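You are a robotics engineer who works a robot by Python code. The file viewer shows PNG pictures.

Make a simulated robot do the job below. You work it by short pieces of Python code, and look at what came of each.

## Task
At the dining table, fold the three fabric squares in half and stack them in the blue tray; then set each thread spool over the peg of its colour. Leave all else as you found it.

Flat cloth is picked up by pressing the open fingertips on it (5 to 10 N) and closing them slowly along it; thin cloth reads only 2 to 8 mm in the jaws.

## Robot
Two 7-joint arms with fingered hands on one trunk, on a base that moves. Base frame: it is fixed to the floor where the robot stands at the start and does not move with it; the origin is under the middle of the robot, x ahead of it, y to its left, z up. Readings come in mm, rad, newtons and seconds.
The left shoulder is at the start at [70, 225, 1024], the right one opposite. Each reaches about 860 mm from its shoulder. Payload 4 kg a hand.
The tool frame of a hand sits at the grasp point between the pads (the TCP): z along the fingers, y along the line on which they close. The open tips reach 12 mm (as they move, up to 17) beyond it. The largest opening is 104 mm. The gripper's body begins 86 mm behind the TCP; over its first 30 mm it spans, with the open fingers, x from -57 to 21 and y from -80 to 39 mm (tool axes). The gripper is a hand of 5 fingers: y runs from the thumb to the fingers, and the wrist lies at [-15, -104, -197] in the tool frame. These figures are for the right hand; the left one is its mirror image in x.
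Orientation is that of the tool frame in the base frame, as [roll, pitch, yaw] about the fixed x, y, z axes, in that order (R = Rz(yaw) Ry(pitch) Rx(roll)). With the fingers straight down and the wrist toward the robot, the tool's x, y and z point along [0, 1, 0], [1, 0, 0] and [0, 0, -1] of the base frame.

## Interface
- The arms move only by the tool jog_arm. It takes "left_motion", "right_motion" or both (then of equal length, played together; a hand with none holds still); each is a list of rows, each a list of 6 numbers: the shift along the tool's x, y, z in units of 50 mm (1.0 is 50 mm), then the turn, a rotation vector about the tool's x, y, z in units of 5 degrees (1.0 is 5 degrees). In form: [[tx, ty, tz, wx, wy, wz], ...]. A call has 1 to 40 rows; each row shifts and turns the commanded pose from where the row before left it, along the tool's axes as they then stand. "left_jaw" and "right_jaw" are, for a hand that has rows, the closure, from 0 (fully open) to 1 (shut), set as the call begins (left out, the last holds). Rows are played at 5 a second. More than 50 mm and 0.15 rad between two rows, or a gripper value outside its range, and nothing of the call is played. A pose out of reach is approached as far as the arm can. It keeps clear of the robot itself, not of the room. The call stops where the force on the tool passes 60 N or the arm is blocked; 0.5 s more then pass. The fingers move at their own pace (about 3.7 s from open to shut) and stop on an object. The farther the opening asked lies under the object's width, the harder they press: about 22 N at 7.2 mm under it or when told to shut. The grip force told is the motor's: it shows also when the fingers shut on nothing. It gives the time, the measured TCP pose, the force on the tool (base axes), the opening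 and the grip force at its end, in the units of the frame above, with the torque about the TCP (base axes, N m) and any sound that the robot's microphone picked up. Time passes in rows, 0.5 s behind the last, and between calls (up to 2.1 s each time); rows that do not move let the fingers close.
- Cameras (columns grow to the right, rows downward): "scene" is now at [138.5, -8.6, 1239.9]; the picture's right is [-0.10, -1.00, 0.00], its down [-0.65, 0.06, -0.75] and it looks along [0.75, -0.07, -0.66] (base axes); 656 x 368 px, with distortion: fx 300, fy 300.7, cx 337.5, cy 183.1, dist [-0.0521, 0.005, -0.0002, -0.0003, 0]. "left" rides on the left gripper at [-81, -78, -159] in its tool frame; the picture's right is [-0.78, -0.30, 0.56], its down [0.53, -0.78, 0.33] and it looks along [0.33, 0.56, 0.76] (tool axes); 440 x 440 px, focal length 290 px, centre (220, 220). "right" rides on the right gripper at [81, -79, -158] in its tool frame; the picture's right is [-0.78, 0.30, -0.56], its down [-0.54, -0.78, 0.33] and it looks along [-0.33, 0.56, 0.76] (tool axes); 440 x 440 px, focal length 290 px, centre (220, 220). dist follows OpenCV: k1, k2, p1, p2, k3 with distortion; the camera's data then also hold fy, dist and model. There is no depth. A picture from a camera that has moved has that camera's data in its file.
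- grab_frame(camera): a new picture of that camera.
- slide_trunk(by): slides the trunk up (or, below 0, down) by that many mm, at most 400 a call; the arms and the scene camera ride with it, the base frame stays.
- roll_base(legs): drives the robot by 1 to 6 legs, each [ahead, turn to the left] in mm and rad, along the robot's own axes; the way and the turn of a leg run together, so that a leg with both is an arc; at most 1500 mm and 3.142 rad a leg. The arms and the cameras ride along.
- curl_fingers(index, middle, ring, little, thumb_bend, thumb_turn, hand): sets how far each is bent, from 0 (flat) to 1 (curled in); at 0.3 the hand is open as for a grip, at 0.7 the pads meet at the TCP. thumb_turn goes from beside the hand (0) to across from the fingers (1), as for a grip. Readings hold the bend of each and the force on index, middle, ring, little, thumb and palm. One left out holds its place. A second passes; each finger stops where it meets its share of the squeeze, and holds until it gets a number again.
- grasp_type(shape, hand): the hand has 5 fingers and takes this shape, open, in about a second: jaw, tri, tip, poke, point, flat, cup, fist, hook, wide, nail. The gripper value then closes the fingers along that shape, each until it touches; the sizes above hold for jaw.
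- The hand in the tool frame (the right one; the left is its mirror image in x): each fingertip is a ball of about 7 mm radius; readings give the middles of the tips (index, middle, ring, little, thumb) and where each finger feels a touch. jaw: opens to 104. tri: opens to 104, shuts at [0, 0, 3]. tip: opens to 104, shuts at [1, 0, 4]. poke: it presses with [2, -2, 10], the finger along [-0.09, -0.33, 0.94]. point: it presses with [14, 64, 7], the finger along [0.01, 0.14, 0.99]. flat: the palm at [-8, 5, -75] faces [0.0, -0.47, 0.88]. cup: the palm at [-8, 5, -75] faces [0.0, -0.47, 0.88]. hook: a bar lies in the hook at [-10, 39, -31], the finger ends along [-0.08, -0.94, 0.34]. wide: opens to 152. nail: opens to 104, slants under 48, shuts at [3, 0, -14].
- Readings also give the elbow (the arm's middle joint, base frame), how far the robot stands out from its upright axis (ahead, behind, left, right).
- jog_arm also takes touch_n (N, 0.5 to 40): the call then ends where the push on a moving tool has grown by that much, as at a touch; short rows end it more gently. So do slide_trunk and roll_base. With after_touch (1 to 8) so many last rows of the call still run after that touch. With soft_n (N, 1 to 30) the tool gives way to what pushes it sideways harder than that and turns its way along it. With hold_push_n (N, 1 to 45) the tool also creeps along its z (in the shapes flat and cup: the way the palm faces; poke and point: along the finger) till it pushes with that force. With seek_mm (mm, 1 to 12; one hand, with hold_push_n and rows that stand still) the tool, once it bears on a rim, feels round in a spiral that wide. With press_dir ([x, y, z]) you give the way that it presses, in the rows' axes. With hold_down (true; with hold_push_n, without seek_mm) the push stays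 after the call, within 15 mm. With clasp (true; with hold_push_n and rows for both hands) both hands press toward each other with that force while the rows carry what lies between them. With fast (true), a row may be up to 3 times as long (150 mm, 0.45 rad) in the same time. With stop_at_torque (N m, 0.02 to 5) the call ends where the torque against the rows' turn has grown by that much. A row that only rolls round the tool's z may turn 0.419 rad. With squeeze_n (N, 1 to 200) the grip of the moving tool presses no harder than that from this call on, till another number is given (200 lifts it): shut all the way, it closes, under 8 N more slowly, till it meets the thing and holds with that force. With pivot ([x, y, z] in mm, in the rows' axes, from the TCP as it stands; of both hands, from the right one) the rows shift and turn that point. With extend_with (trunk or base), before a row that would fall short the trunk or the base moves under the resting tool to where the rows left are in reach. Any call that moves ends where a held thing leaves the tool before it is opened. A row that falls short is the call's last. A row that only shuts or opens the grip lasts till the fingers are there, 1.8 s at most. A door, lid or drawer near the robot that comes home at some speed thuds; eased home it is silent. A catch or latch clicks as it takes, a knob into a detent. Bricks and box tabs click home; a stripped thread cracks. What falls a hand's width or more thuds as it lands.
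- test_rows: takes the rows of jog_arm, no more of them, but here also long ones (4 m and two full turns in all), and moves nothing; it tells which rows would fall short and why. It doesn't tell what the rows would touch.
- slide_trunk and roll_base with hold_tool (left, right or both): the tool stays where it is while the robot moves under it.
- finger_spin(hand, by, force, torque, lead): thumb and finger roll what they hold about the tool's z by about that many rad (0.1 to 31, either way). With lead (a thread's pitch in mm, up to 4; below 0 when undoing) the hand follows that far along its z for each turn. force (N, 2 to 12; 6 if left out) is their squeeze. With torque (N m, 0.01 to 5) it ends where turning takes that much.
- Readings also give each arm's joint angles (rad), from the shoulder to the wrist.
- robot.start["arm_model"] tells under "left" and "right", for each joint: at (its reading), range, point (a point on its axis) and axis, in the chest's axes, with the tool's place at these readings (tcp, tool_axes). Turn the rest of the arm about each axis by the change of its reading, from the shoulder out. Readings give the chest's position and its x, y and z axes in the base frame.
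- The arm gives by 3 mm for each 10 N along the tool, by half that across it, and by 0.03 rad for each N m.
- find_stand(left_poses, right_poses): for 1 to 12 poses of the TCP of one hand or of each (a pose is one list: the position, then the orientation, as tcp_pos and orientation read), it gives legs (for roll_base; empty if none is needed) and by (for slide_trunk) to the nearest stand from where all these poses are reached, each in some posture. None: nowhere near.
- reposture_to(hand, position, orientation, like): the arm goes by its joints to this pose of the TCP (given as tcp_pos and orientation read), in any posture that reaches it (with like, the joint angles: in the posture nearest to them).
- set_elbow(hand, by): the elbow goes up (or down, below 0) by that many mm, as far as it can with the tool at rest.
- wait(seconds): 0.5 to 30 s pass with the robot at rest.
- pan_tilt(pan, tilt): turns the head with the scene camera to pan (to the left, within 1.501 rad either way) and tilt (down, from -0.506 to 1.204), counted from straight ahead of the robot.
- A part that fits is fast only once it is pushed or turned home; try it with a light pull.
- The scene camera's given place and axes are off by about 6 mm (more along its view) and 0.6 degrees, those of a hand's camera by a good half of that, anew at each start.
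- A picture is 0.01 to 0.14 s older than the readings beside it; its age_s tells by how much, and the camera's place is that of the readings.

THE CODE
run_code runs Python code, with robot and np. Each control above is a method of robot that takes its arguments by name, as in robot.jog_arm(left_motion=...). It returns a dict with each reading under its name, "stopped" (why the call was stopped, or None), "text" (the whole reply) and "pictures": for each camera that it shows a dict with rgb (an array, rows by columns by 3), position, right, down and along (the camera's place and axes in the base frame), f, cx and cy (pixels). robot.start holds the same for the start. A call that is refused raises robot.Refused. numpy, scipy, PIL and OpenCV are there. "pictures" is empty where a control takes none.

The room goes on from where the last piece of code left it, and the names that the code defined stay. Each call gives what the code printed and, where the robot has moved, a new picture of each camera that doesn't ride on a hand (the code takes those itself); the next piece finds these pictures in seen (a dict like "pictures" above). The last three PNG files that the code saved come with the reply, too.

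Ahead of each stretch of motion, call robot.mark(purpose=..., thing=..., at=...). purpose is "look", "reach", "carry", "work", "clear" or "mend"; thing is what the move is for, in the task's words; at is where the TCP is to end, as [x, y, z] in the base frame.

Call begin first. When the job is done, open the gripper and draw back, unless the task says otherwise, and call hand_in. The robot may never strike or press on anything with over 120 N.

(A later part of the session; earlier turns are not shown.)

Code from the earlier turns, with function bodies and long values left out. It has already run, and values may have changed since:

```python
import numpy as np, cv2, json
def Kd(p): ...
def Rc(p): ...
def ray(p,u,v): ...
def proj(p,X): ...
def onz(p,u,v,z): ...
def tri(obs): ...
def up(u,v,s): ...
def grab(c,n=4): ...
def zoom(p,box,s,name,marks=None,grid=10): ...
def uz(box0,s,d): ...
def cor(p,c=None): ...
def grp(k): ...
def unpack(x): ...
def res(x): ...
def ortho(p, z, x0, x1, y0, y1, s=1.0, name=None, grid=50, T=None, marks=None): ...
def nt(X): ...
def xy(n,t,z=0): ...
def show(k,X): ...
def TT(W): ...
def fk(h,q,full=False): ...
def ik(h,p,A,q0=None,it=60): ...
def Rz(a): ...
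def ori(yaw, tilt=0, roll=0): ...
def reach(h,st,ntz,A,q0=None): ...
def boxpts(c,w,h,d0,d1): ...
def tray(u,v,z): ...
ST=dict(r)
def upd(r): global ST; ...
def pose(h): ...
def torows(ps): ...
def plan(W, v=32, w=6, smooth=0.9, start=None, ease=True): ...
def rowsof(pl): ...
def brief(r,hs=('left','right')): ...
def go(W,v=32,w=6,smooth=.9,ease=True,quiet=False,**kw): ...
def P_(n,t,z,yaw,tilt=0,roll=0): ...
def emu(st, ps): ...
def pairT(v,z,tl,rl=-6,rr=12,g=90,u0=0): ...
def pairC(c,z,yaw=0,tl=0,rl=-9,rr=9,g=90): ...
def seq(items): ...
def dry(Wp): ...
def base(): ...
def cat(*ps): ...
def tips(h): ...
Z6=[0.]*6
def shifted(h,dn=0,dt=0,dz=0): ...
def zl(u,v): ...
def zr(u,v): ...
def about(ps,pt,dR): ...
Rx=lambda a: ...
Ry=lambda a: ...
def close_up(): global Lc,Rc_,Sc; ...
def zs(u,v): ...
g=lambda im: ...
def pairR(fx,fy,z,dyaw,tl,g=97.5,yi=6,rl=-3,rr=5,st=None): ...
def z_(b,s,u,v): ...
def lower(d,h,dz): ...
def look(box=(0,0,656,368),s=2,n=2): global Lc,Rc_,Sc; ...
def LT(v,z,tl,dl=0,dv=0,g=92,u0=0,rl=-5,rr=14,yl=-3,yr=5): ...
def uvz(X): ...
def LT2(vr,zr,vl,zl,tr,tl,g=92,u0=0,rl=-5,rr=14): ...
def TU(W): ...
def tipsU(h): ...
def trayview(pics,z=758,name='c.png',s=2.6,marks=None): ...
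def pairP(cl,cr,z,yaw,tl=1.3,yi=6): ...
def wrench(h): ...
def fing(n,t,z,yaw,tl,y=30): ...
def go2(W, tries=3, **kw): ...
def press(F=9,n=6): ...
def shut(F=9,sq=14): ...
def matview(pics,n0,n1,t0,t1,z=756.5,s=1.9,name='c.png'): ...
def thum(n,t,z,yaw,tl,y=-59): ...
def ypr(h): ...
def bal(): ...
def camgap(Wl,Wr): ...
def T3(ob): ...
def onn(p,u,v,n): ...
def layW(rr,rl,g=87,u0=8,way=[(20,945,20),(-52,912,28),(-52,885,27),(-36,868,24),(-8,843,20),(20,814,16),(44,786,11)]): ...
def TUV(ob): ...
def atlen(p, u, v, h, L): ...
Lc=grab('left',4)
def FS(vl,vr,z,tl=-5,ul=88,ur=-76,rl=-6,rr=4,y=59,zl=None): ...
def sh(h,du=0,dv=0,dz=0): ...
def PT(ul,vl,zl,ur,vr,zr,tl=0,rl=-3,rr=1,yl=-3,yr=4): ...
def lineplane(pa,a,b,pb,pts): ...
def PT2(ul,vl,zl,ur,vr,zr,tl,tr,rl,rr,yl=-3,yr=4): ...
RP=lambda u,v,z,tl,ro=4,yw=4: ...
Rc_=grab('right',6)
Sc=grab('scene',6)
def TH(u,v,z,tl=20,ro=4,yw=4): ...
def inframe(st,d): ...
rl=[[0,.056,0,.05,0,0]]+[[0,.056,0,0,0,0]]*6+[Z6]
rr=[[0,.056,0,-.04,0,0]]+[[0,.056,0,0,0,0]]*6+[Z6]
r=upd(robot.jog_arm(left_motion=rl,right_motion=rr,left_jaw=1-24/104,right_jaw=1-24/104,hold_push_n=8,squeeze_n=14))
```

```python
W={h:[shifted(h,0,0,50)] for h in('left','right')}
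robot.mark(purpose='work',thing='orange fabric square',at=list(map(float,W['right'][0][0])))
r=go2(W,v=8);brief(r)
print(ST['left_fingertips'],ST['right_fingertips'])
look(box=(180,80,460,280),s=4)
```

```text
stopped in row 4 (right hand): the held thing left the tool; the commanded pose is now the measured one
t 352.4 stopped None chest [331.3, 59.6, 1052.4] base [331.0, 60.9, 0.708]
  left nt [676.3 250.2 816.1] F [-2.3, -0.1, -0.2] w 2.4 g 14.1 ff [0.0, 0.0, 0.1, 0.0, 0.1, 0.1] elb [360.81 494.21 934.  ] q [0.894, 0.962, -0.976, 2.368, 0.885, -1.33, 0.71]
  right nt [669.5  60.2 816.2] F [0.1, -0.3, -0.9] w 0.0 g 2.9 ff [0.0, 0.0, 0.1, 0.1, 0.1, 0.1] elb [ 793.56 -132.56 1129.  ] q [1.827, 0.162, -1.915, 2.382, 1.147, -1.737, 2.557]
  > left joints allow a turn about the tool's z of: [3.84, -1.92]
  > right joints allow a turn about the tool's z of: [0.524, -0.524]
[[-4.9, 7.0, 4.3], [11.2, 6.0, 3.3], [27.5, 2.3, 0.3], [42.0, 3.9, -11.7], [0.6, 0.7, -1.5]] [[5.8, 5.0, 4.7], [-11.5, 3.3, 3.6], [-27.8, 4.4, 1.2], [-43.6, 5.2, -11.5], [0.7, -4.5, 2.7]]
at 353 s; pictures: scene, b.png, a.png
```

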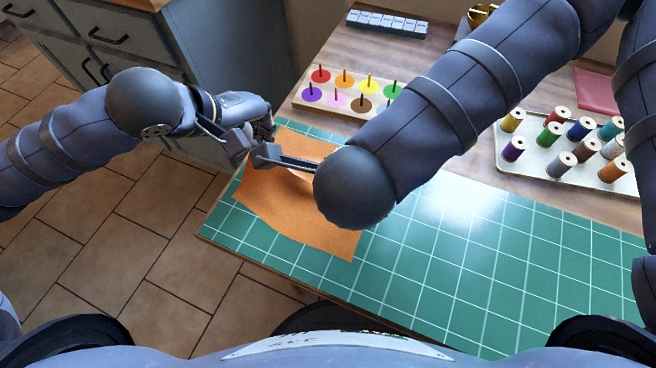

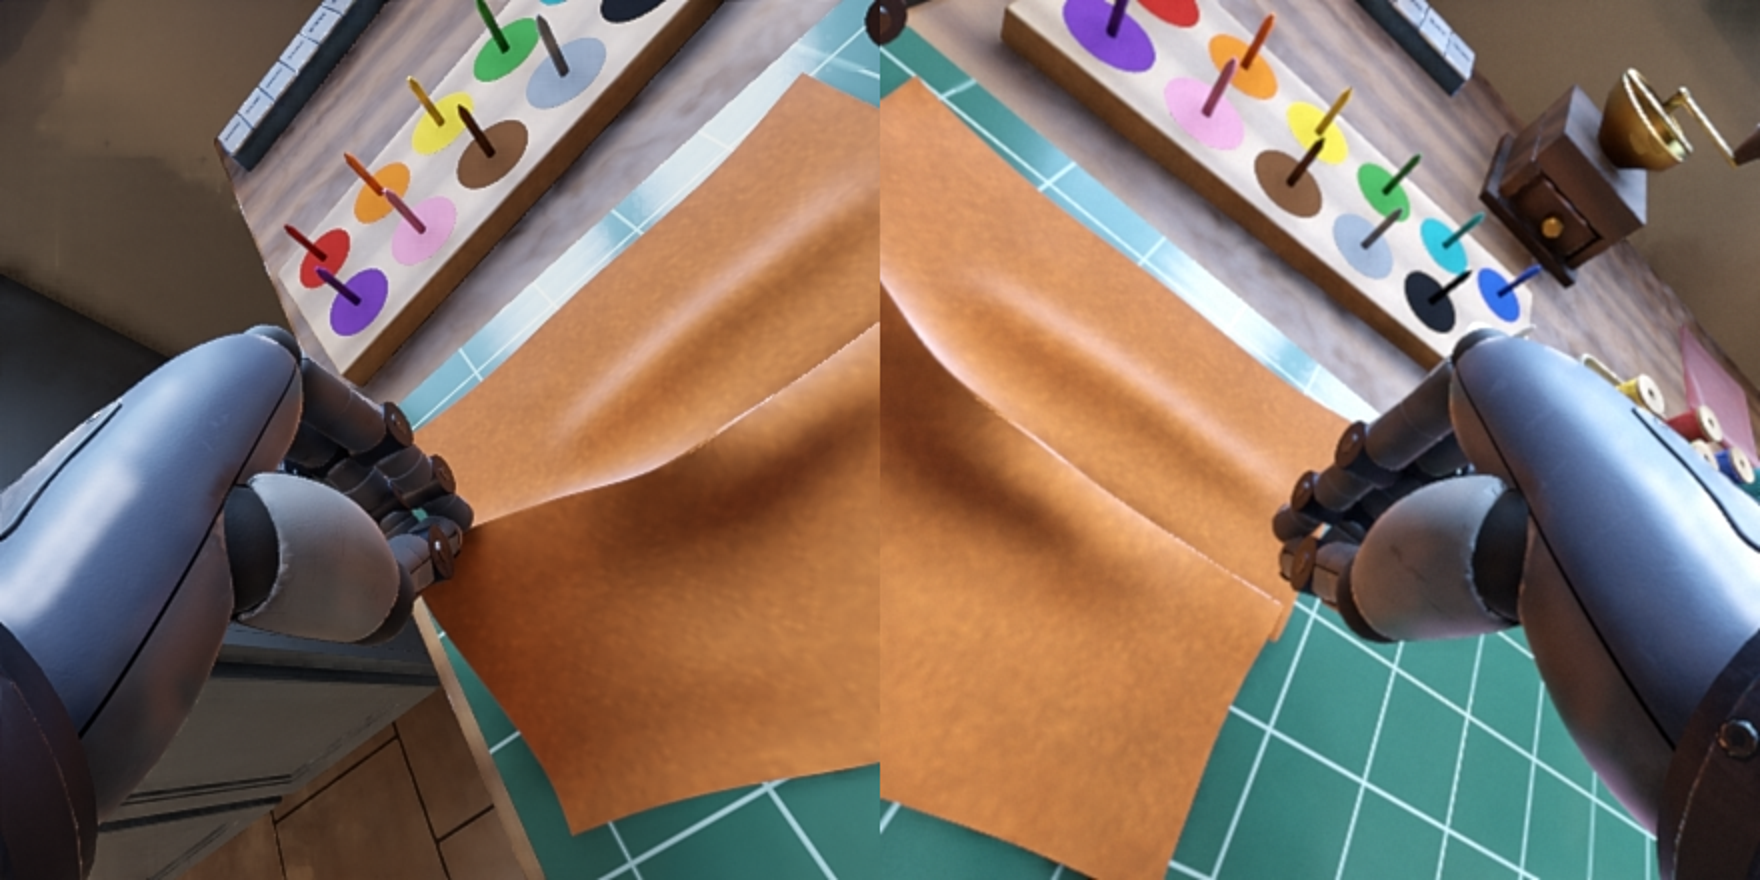

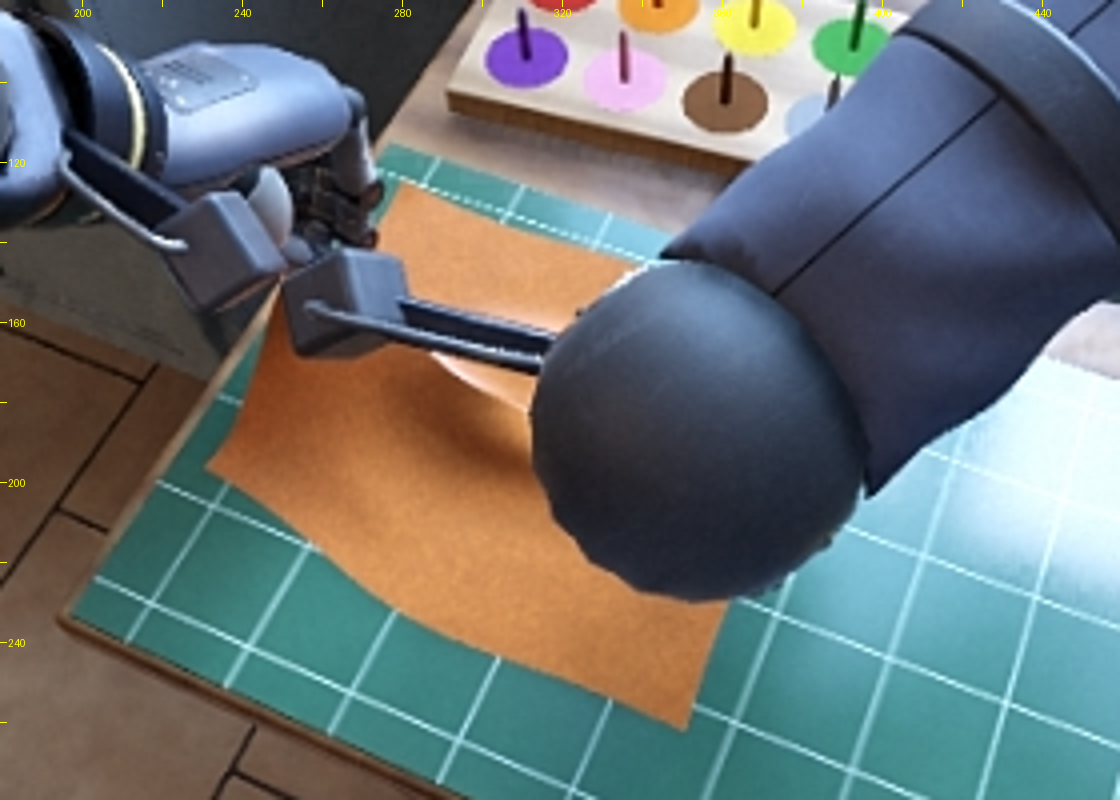

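```python
R_=cor(Rc_);L_=cor(Lc)
for nm,(u,v) in dict(crest_end=(200,301),foot=(198,319),edge2=(175,352),farcorner=(249,213)).items():
    print(nm,[nt(onz(R_,u,v,z)).round(0) for z in (756,765,775,785,795)])
zoom(Rc_,(100,200,280,380),6,'a.png',grid=20)
matview([Lc,Rc_],540,820,0,320,756,3)
```

```text
crest_end [array([674.,  37., 756.]), array([670.,  41., 765.]), array([666.,  45., 775.]), array([662.,  50., 785.]), array([657.,  54., 795.])]
foot [array([660.,  32., 756.]), array([657.,  36., 765.]), array([653.,  41., 775.]), array([649.,  46., 785.]), array([646.,  51., 795.])]
edge2 [array([629.,  40., 756.]), array([627.,  44., 765.]), array([625.,  48., 775.]), array([623.,  52., 785.]), array([621.,  57., 795.])]
farcorner [array([789.,  23., 756.]), array([781.,  28., 765.]), array([771.,  33., 775.]), array([762.,  38., 785.]), array([752.,  43., 795.])]
at 353 s; pictures: a.png, c.png
```

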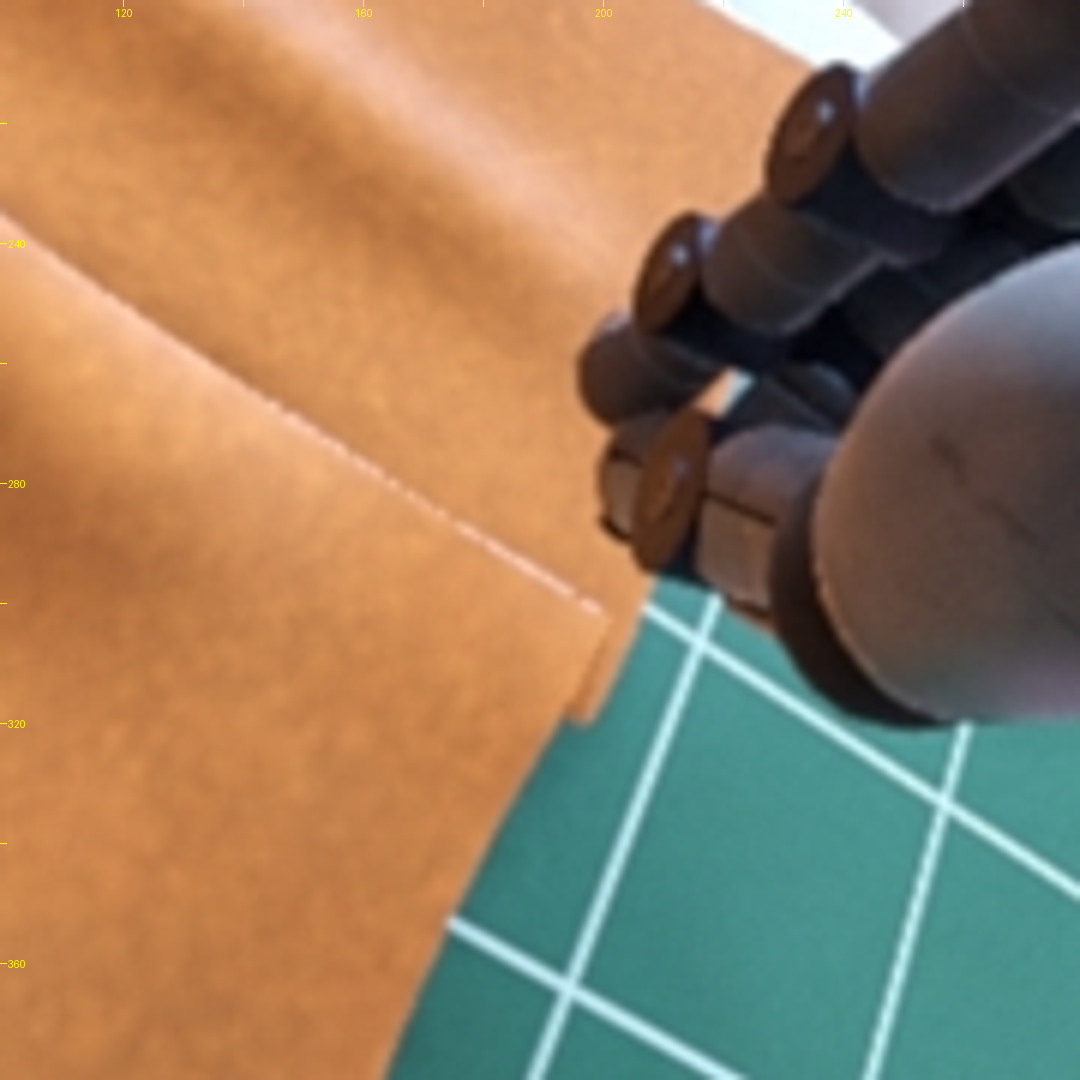

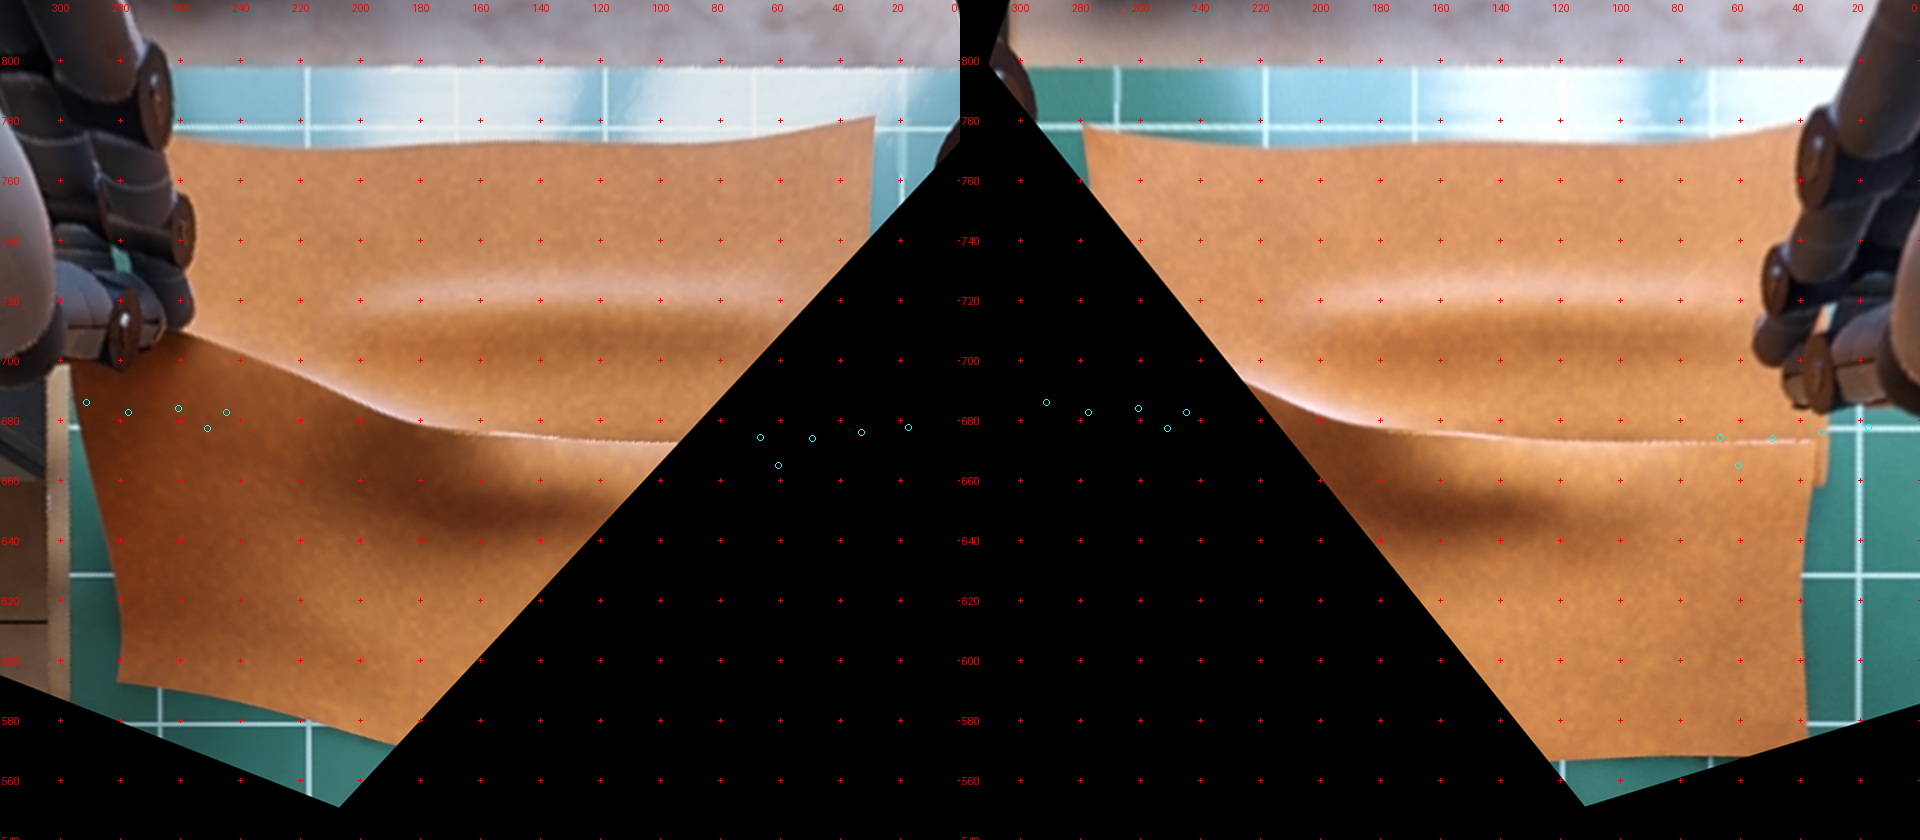

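```python
W={'left':[shifted('left',-3,0,68)],'right':[shifted('right',-2,14,0)]}
print(camgap(W['left'][0],W['right'][0]))
r=dry(W)
if 'every row' in r['text']:
    robot.mark(purpose='mend',thing='orange fabric square',at=list(map(float,W['right'][0][0])))
    r=go(W,v=9,right_jaw=.55)
    look(box=(180,80,460,280),s=4)
    matview([Lc,Rc_],540,820,0,320,756,3)
```

```text
(np.float64(76.2), array([ 2.6, 32.8, 68.8]))
    ['every row is in reach']
t 357.1 stopped None chest [331.3, 59.7, 1052.4] base [331.0, 60.9, 0.708]
  left nt [673.7 250.4 883.9] F [-1.9, 0.7, -2.4] w 1.7 g 14.0 ff [0.0, 0.0, 0.0, 0.0, 0.0, 0.0] elb [383.22 498.55 961.  ] q [1.054, 0.934, -0.878, 2.382, 1.089, -1.478, 0.723]
  right nt [667.8  74.1 815.8] F [0.1, 0.1, 0.6] w 46.2 g 0.0 ff [0.1, 0.1, 0.1, 0.0, 0.0, 0.1] elb [ 790.6  -122.16 1127.  ] q [1.819, 0.131, -1.902, 2.337, 1.155, -1.737, 2.545]
  > left joints allow a turn about the tool's z of: [3.84, -2.618]
  > right joints allow a turn about the tool's z of: [0.524, -1.745]
at 357 s; pictures: scene, b.png, a.png, c.png
```

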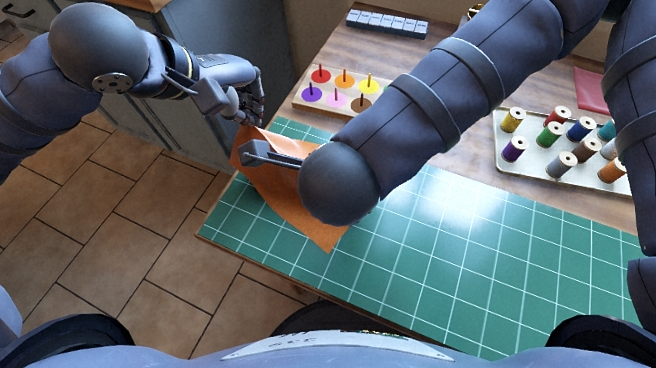

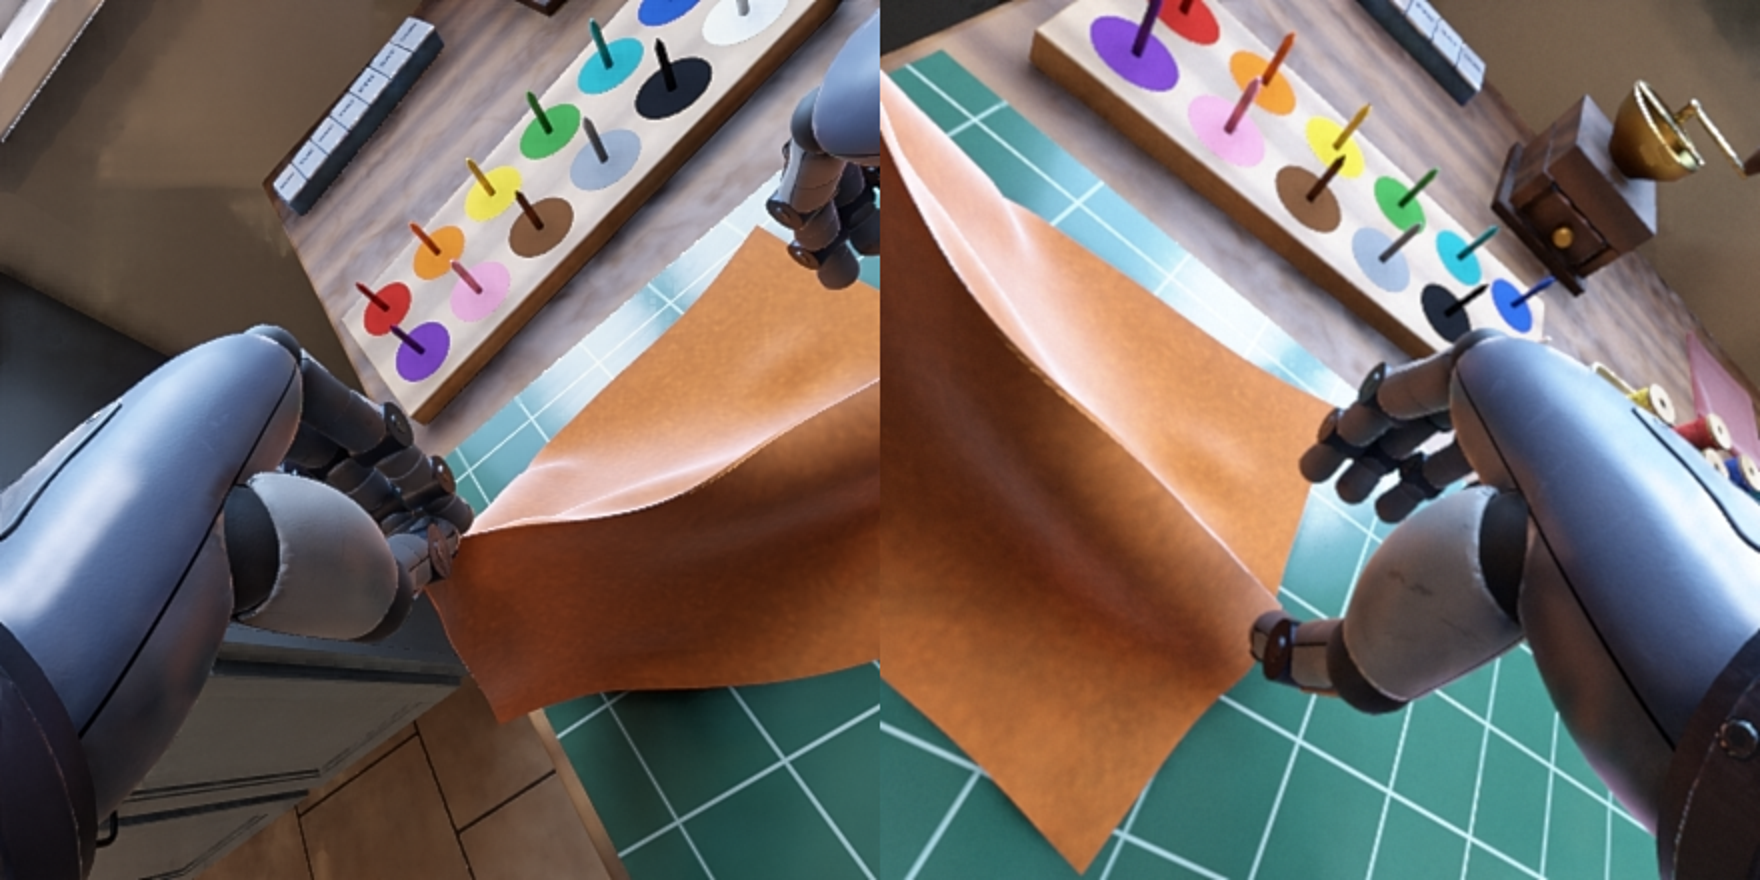

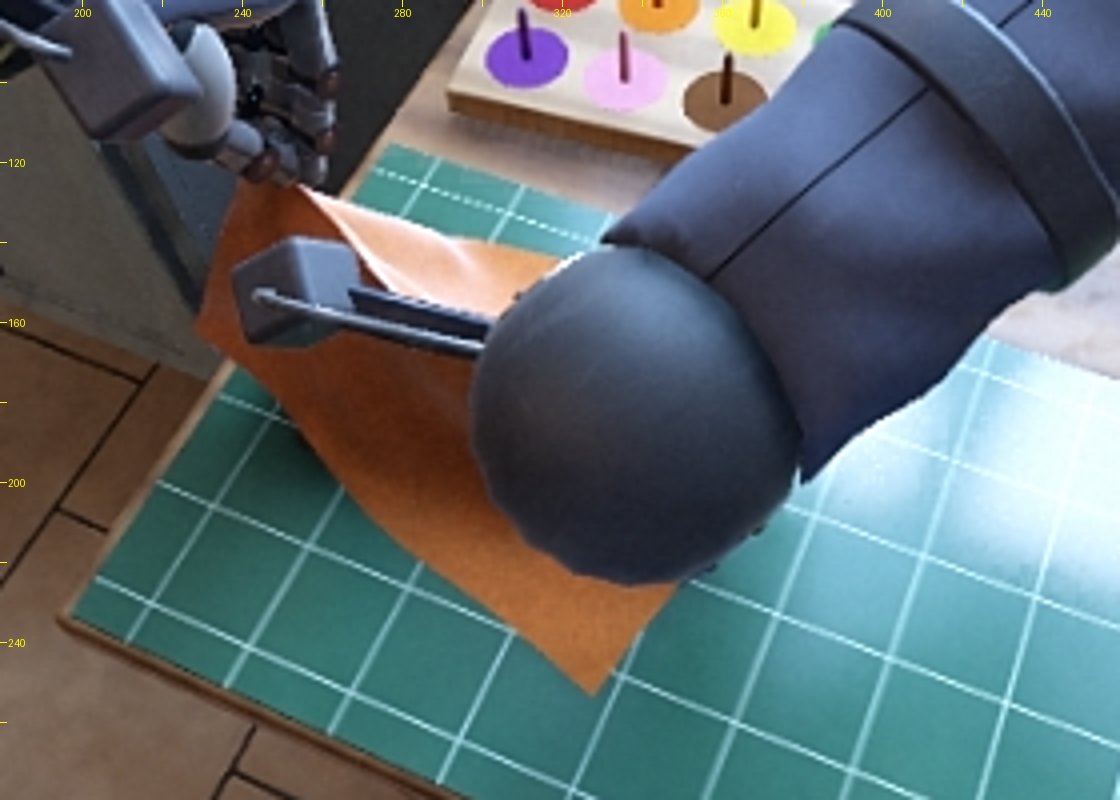

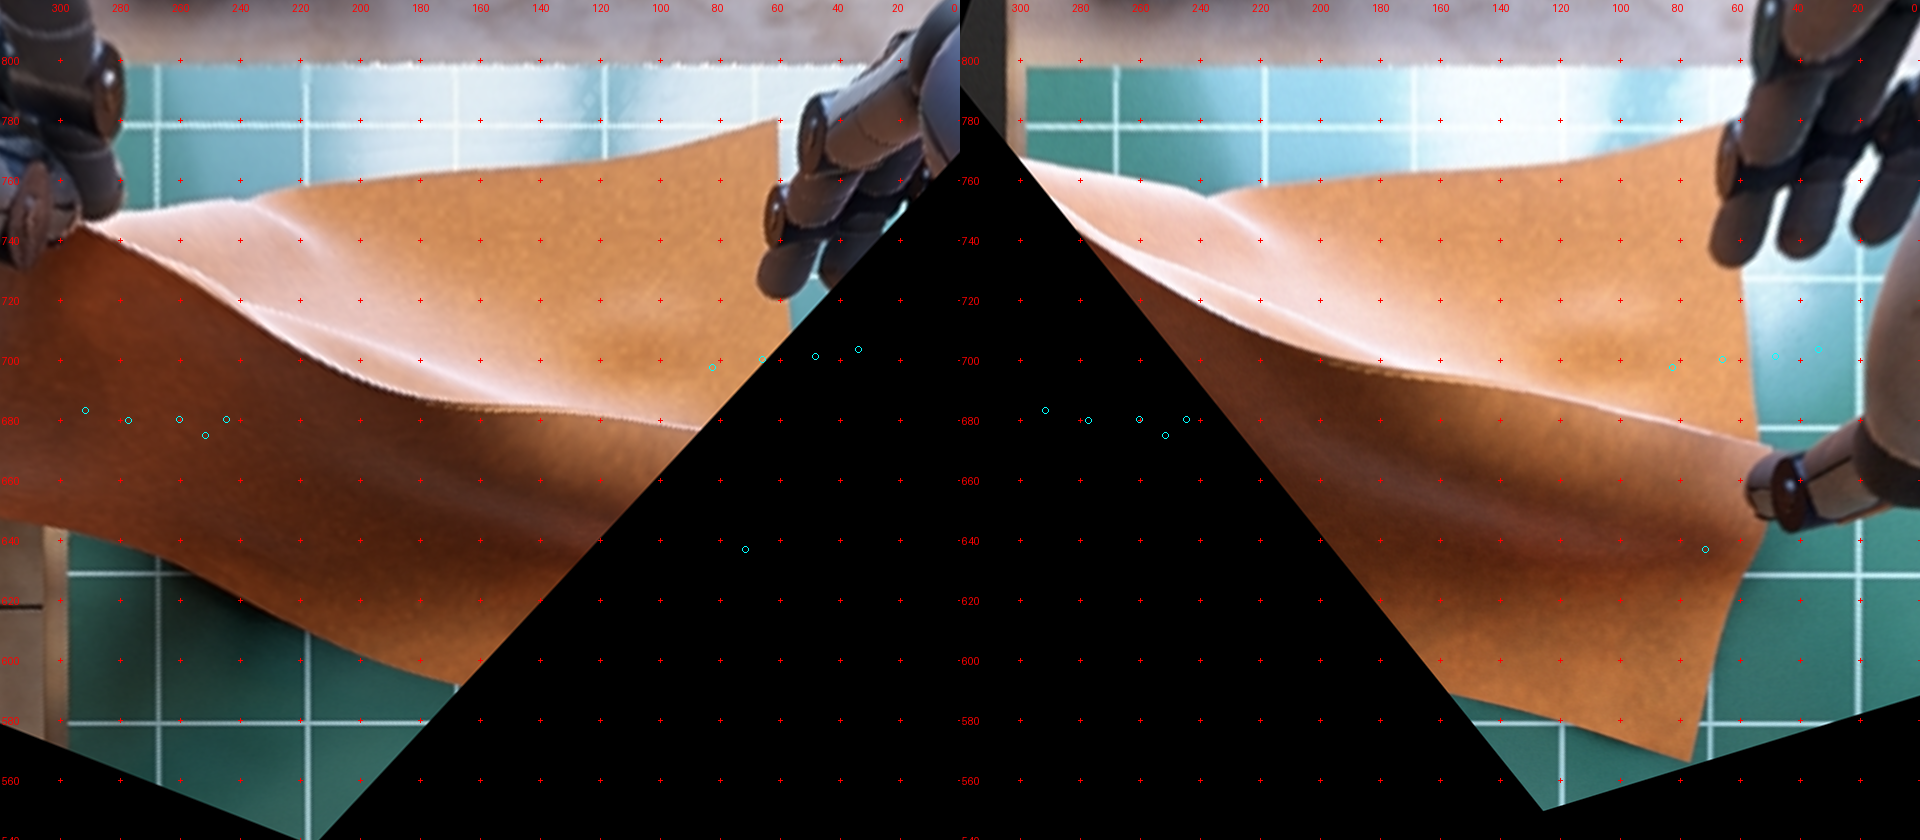

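```python
L_=cor(Lc);R_=cor(Rc_)
print(nt(L_['position']),nt(R_['position']))
# crest polylines as seen on z=756 (t,n)
cl=np.array([(86,677.5),(100,680),(120,682.5),(140,684.5),(160,685),(180,687.5),(200,694),(220,705.5),(240,718.5)])
cr=np.array([(50,671.5),(60,674),(80,678.5),(100,683.5),(120,688),(140,692),(160,694.5),(180,697),(200,701),(220,708),(240,718)])
ol=nt(L_['position']);orr=nt(R_['position'])
for t_,n_ in cr:
    best=None
    for z in np.arange(756,880,.5):
        X=orr+(np.array([n_,t_,756])-orr)*(orr[2]-z)/(orr[2]-756)
        Y=ol+(X-ol)*(ol[2]-756)/(ol[2]-z)
        e=Y[0]-np.interp(Y[1],np.r_[40,cl[:,0]],np.r_[669,cl[:,1]])
        if best is None or abs(e)<best[0]: best=(abs(e),X)
    print(t_,best[1].round(0),round(best[0],2))
zoom(Rc_,(60,180,280,440),4,'a.png',grid=20)
print(tips('right'))
```

```text
[ 581.26  180.94 1042.39] [581.41 149.61 973.08]
50.0 [669.  53. 762.] 0.01
60.0 [669.  65. 768.] 0.02
80.0 [670.  86. 776.] 0.02
100.0 [669. 107. 786.] 0.03
120.0 [667. 126. 799.] 0.0
140.0 [664. 142. 810.] 0.01
160.0 [663. 157. 817.] 0.0
180.0 [662. 171. 822.] 0.03
200.0 [664. 184. 824.] 0.02
220.0 [673. 200. 816.] 0.0
240.0 [718. 240. 756.] 0.5
[[697.39  82.59 812.47]
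 [700.02  65.84 812.32]
 [701.32  48.27 815.43]
 [703.37  33.72 828.09]
 [636.74  71.36 811.93]]
at 357 s; pictures: a.png
```

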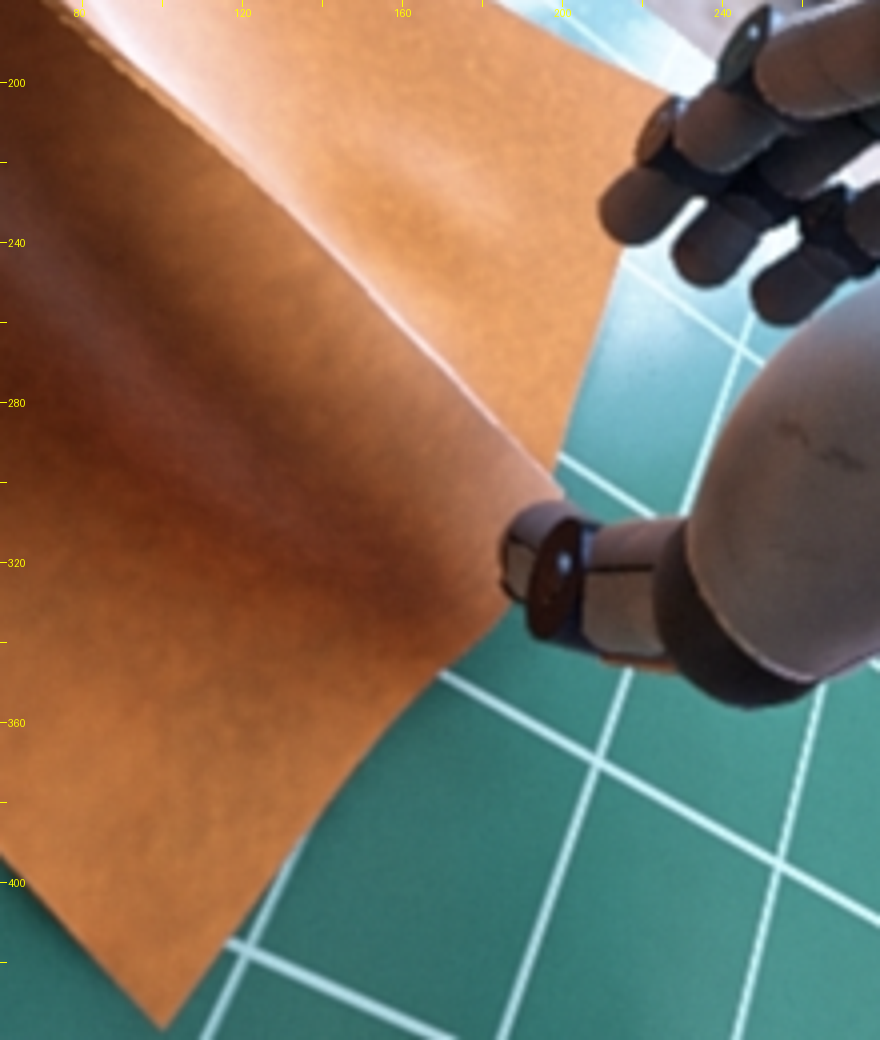

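```python
A=pose('right')[1]
W={'right':[(xy(670.5,83,790),A),(xy(671,85,768.5),A)]}
r=dry(W)
if 'every row' in r['text']:
    robot.mark(purpose='mend',thing='orange fabric square',at=list(map(float,W['right'][-1][0])))
    r=go(W,v=[14,9])
    r=upd(robot.jog_arm(right_motion=[Z6]*4,hold_push_n=7));brief(r,['right']);print(tips('right'))
    look(box=(180,80,460,280),s=4)
    matview([Lc,Rc_],540,820,0,320,756,3)
```

```text
['every row is in reach']
t 358.9 stopped None chest [331.3, 59.7, 1052.6] base [331.0, 60.9, 0.708]
  right nt [670.8  85.  768.6] F [-0.8, -1.8, -0.4] w 46.2 g 0.0 ff [0.0, 0.0, 0.1, 0.0, 0.0, 0.1] elb [ 789.46 -102.88 1098.  ] q [1.733, 0.073, -2.019, 2.262, 1.035, -1.691, 2.578]
  > right joints allow a turn about the tool's z of: [0.524, -4.189]
t 360.0 stopped None chest [331.0, 59.3, 1052.6] base [331.0, 60.9, 0.708]
  right nt [670.3  85.4 767.1] F [-0.5, -2.8, 8.4] w 47.3 g 0.0 ff [0.0, 0.0, 0.1, 0.0, 0.1, 0.0] elb [ 790.1  -104.13 1096.  ] q [1.73, 0.077, -2.019, 2.258, 1.031, -1.686, 2.574]
  > left_mean force: [-1.73, -0.31, -1.66]
  > right_mean force: [-0.73, -2.69, 5.61]
  > right joints allow a turn about the tool's z of: [0.524, -4.189]
[[699.85  93.88 763.63]
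 [702.48  77.13 763.44]
 [703.8   59.56 766.52]
 [705.91  44.99 779.14]
 [639.51  82.47 763.79]]
at 360 s; pictures: scene, b.png, a.png, c.png
```

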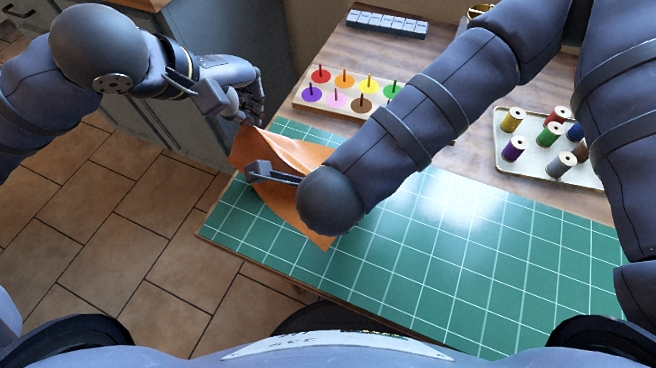

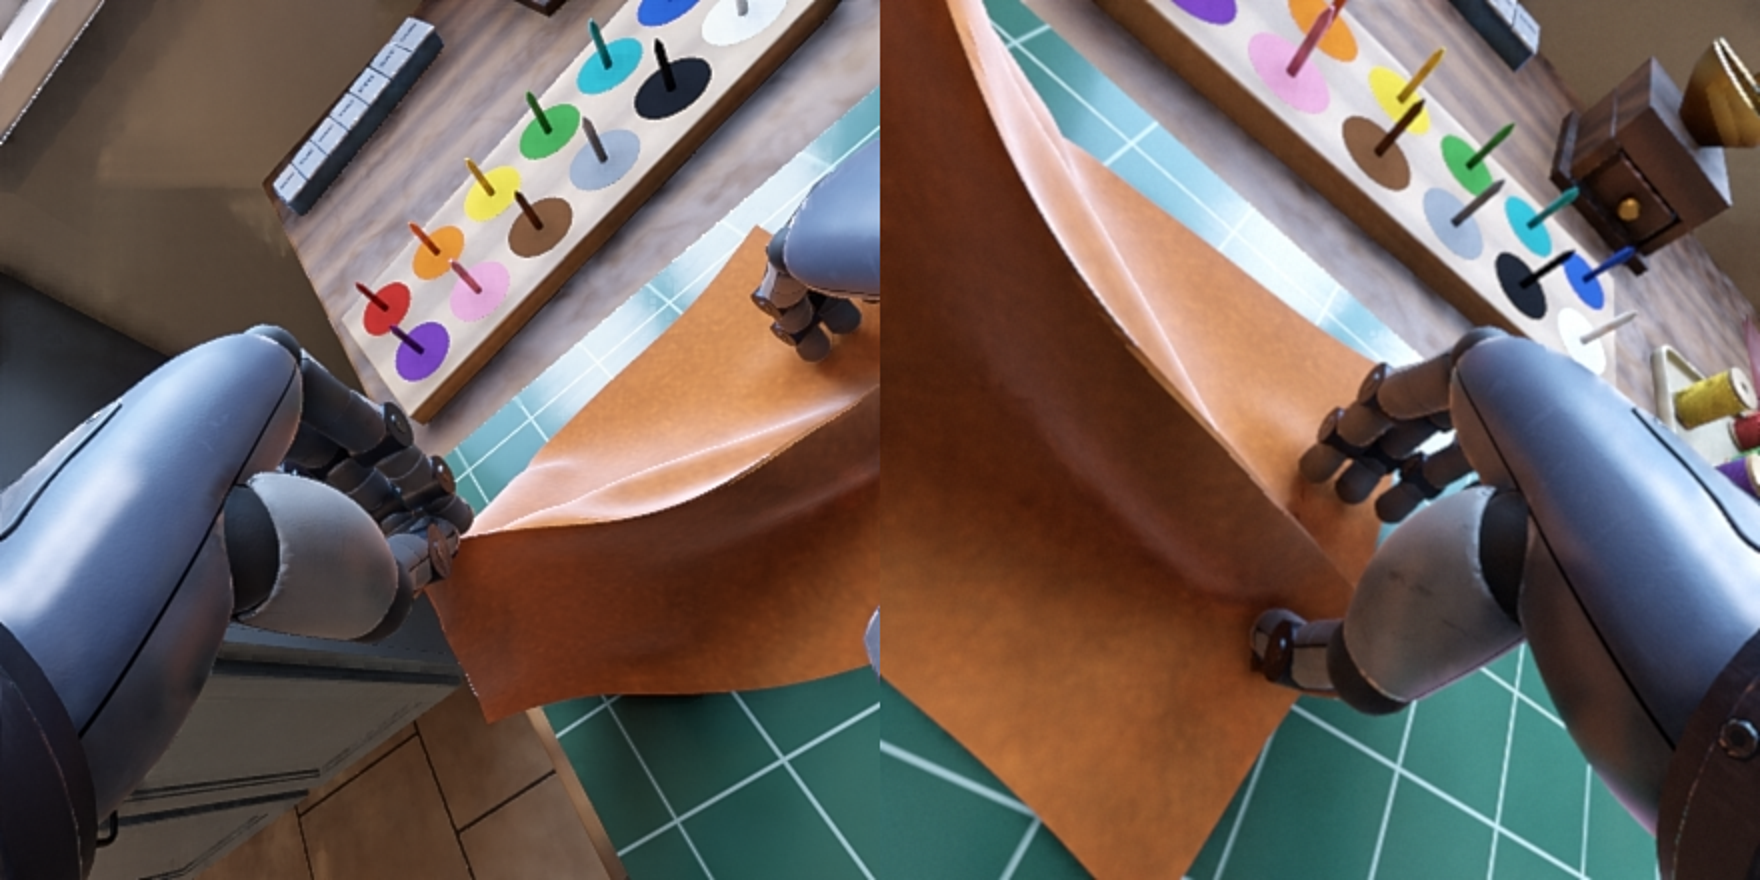

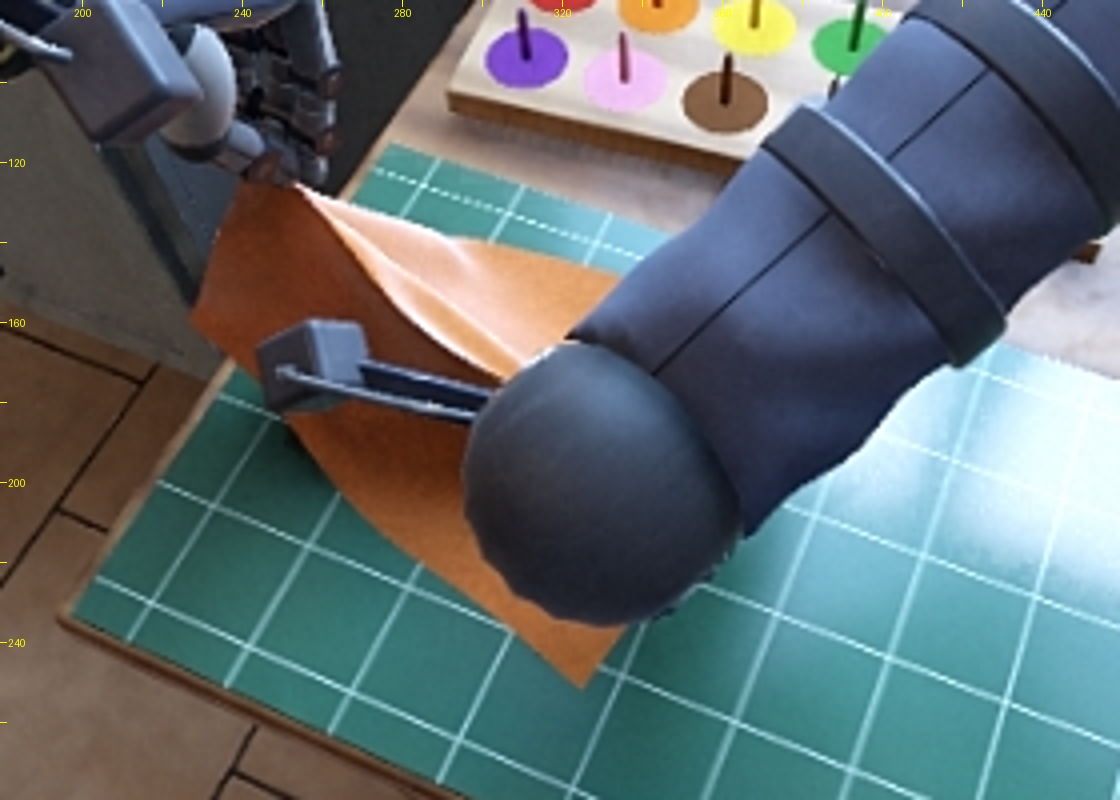

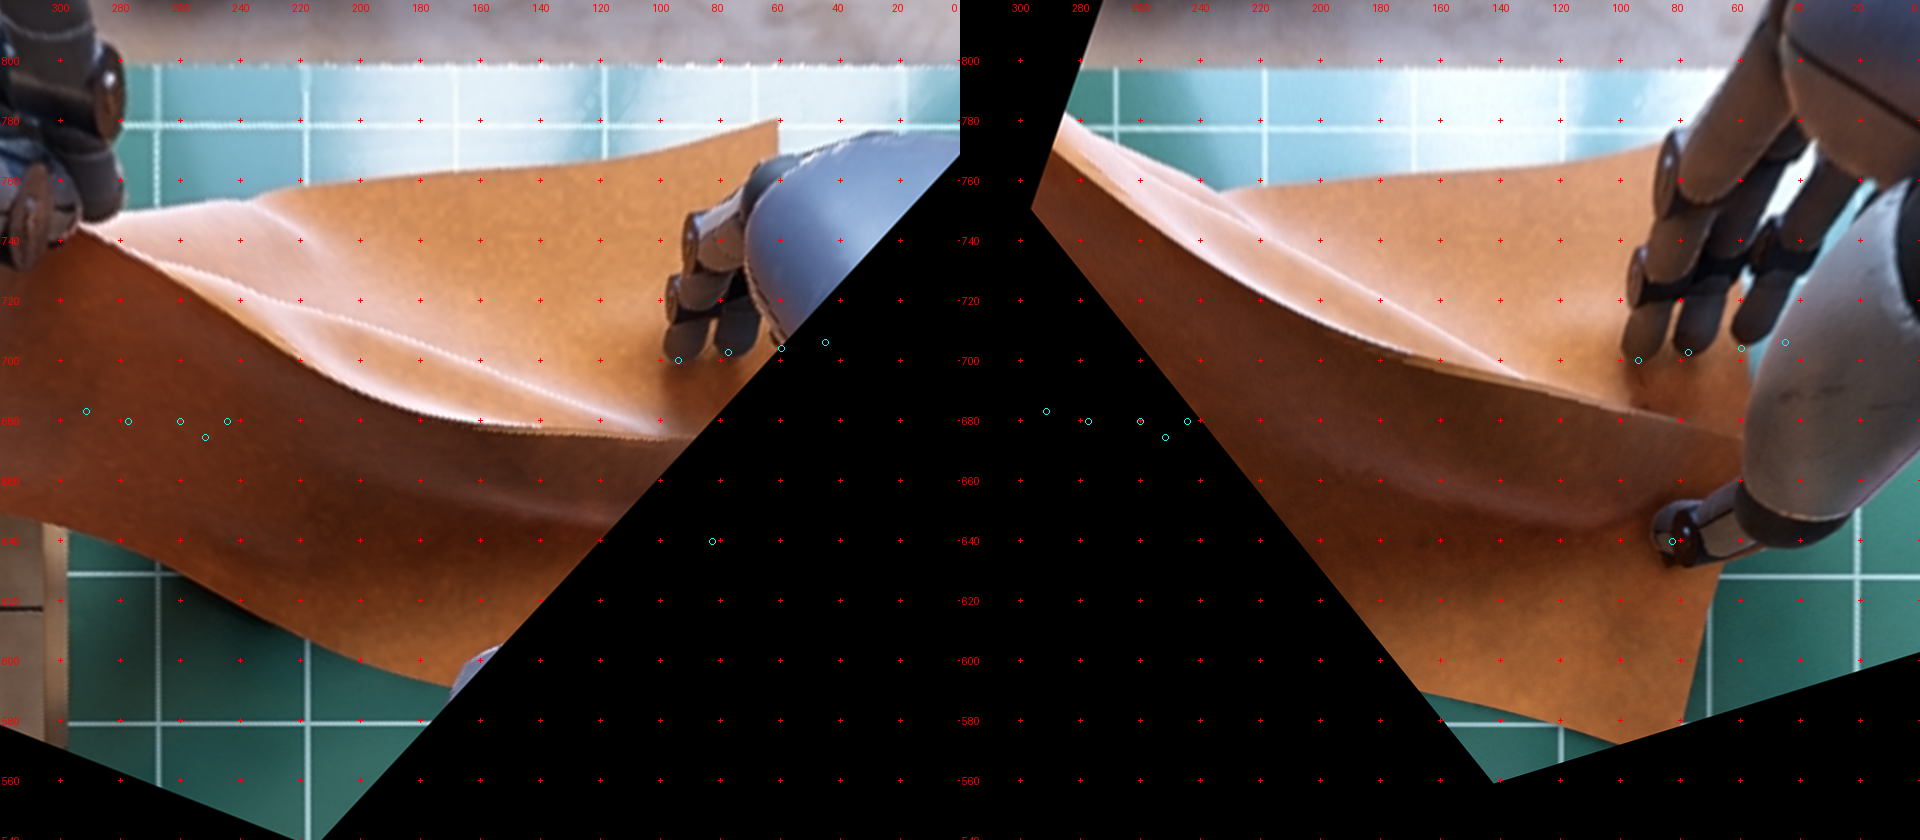

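```python
print(ST['time'],nt(pose('right')[0]),nt(pose('left')[0]))
robot.mark(purpose='mend',thing='orange fabric square',at=list(map(float,pose('right')[0])))
r=upd(robot.jog_arm(right_motion=[Z6]*7,right_jaw=.84,hold_push_n=7));brief(r,['right']);print(tips('right'))
look(box=(180,80,460,280),s=4)
matview([Lc,Rc_],540,820,0,320,756,3)
```

```text
360.0 [670.32  85.39 767.1 ] [673.24 250.12 883.9 ]
t 363.1 stopped None chest [331.2, 59.4, 1052.6] base [331.0, 61.0, 0.708]
  right nt [672.2  85.3 766.3] F [0.5, -0.8, 7.8] w 7.1 g 0.3 ff [0.0, 0.1, 0.0, 0.0, 0.1, 0.0] elb [ 790.41 -103.18 1095.  ] q [1.728, 0.075, -2.025, 2.257, 1.023, -1.691, 2.578]
  > left_mean force: [-1.95, -0.4, -1.52]
  > right_mean force: [0.38, -0.99, 7.53]
  > right joints allow a turn about the tool's z of: [0.524, -4.189]
[[678.02  91.87 763.32]
 [681.86  74.8  762.47]
 [676.3   58.34 766.17]
 [679.31  42.43 777.91]
 [662.22  85.33 763.93]]
at 363 s; pictures: scene, b.png, a.png, c.png
```

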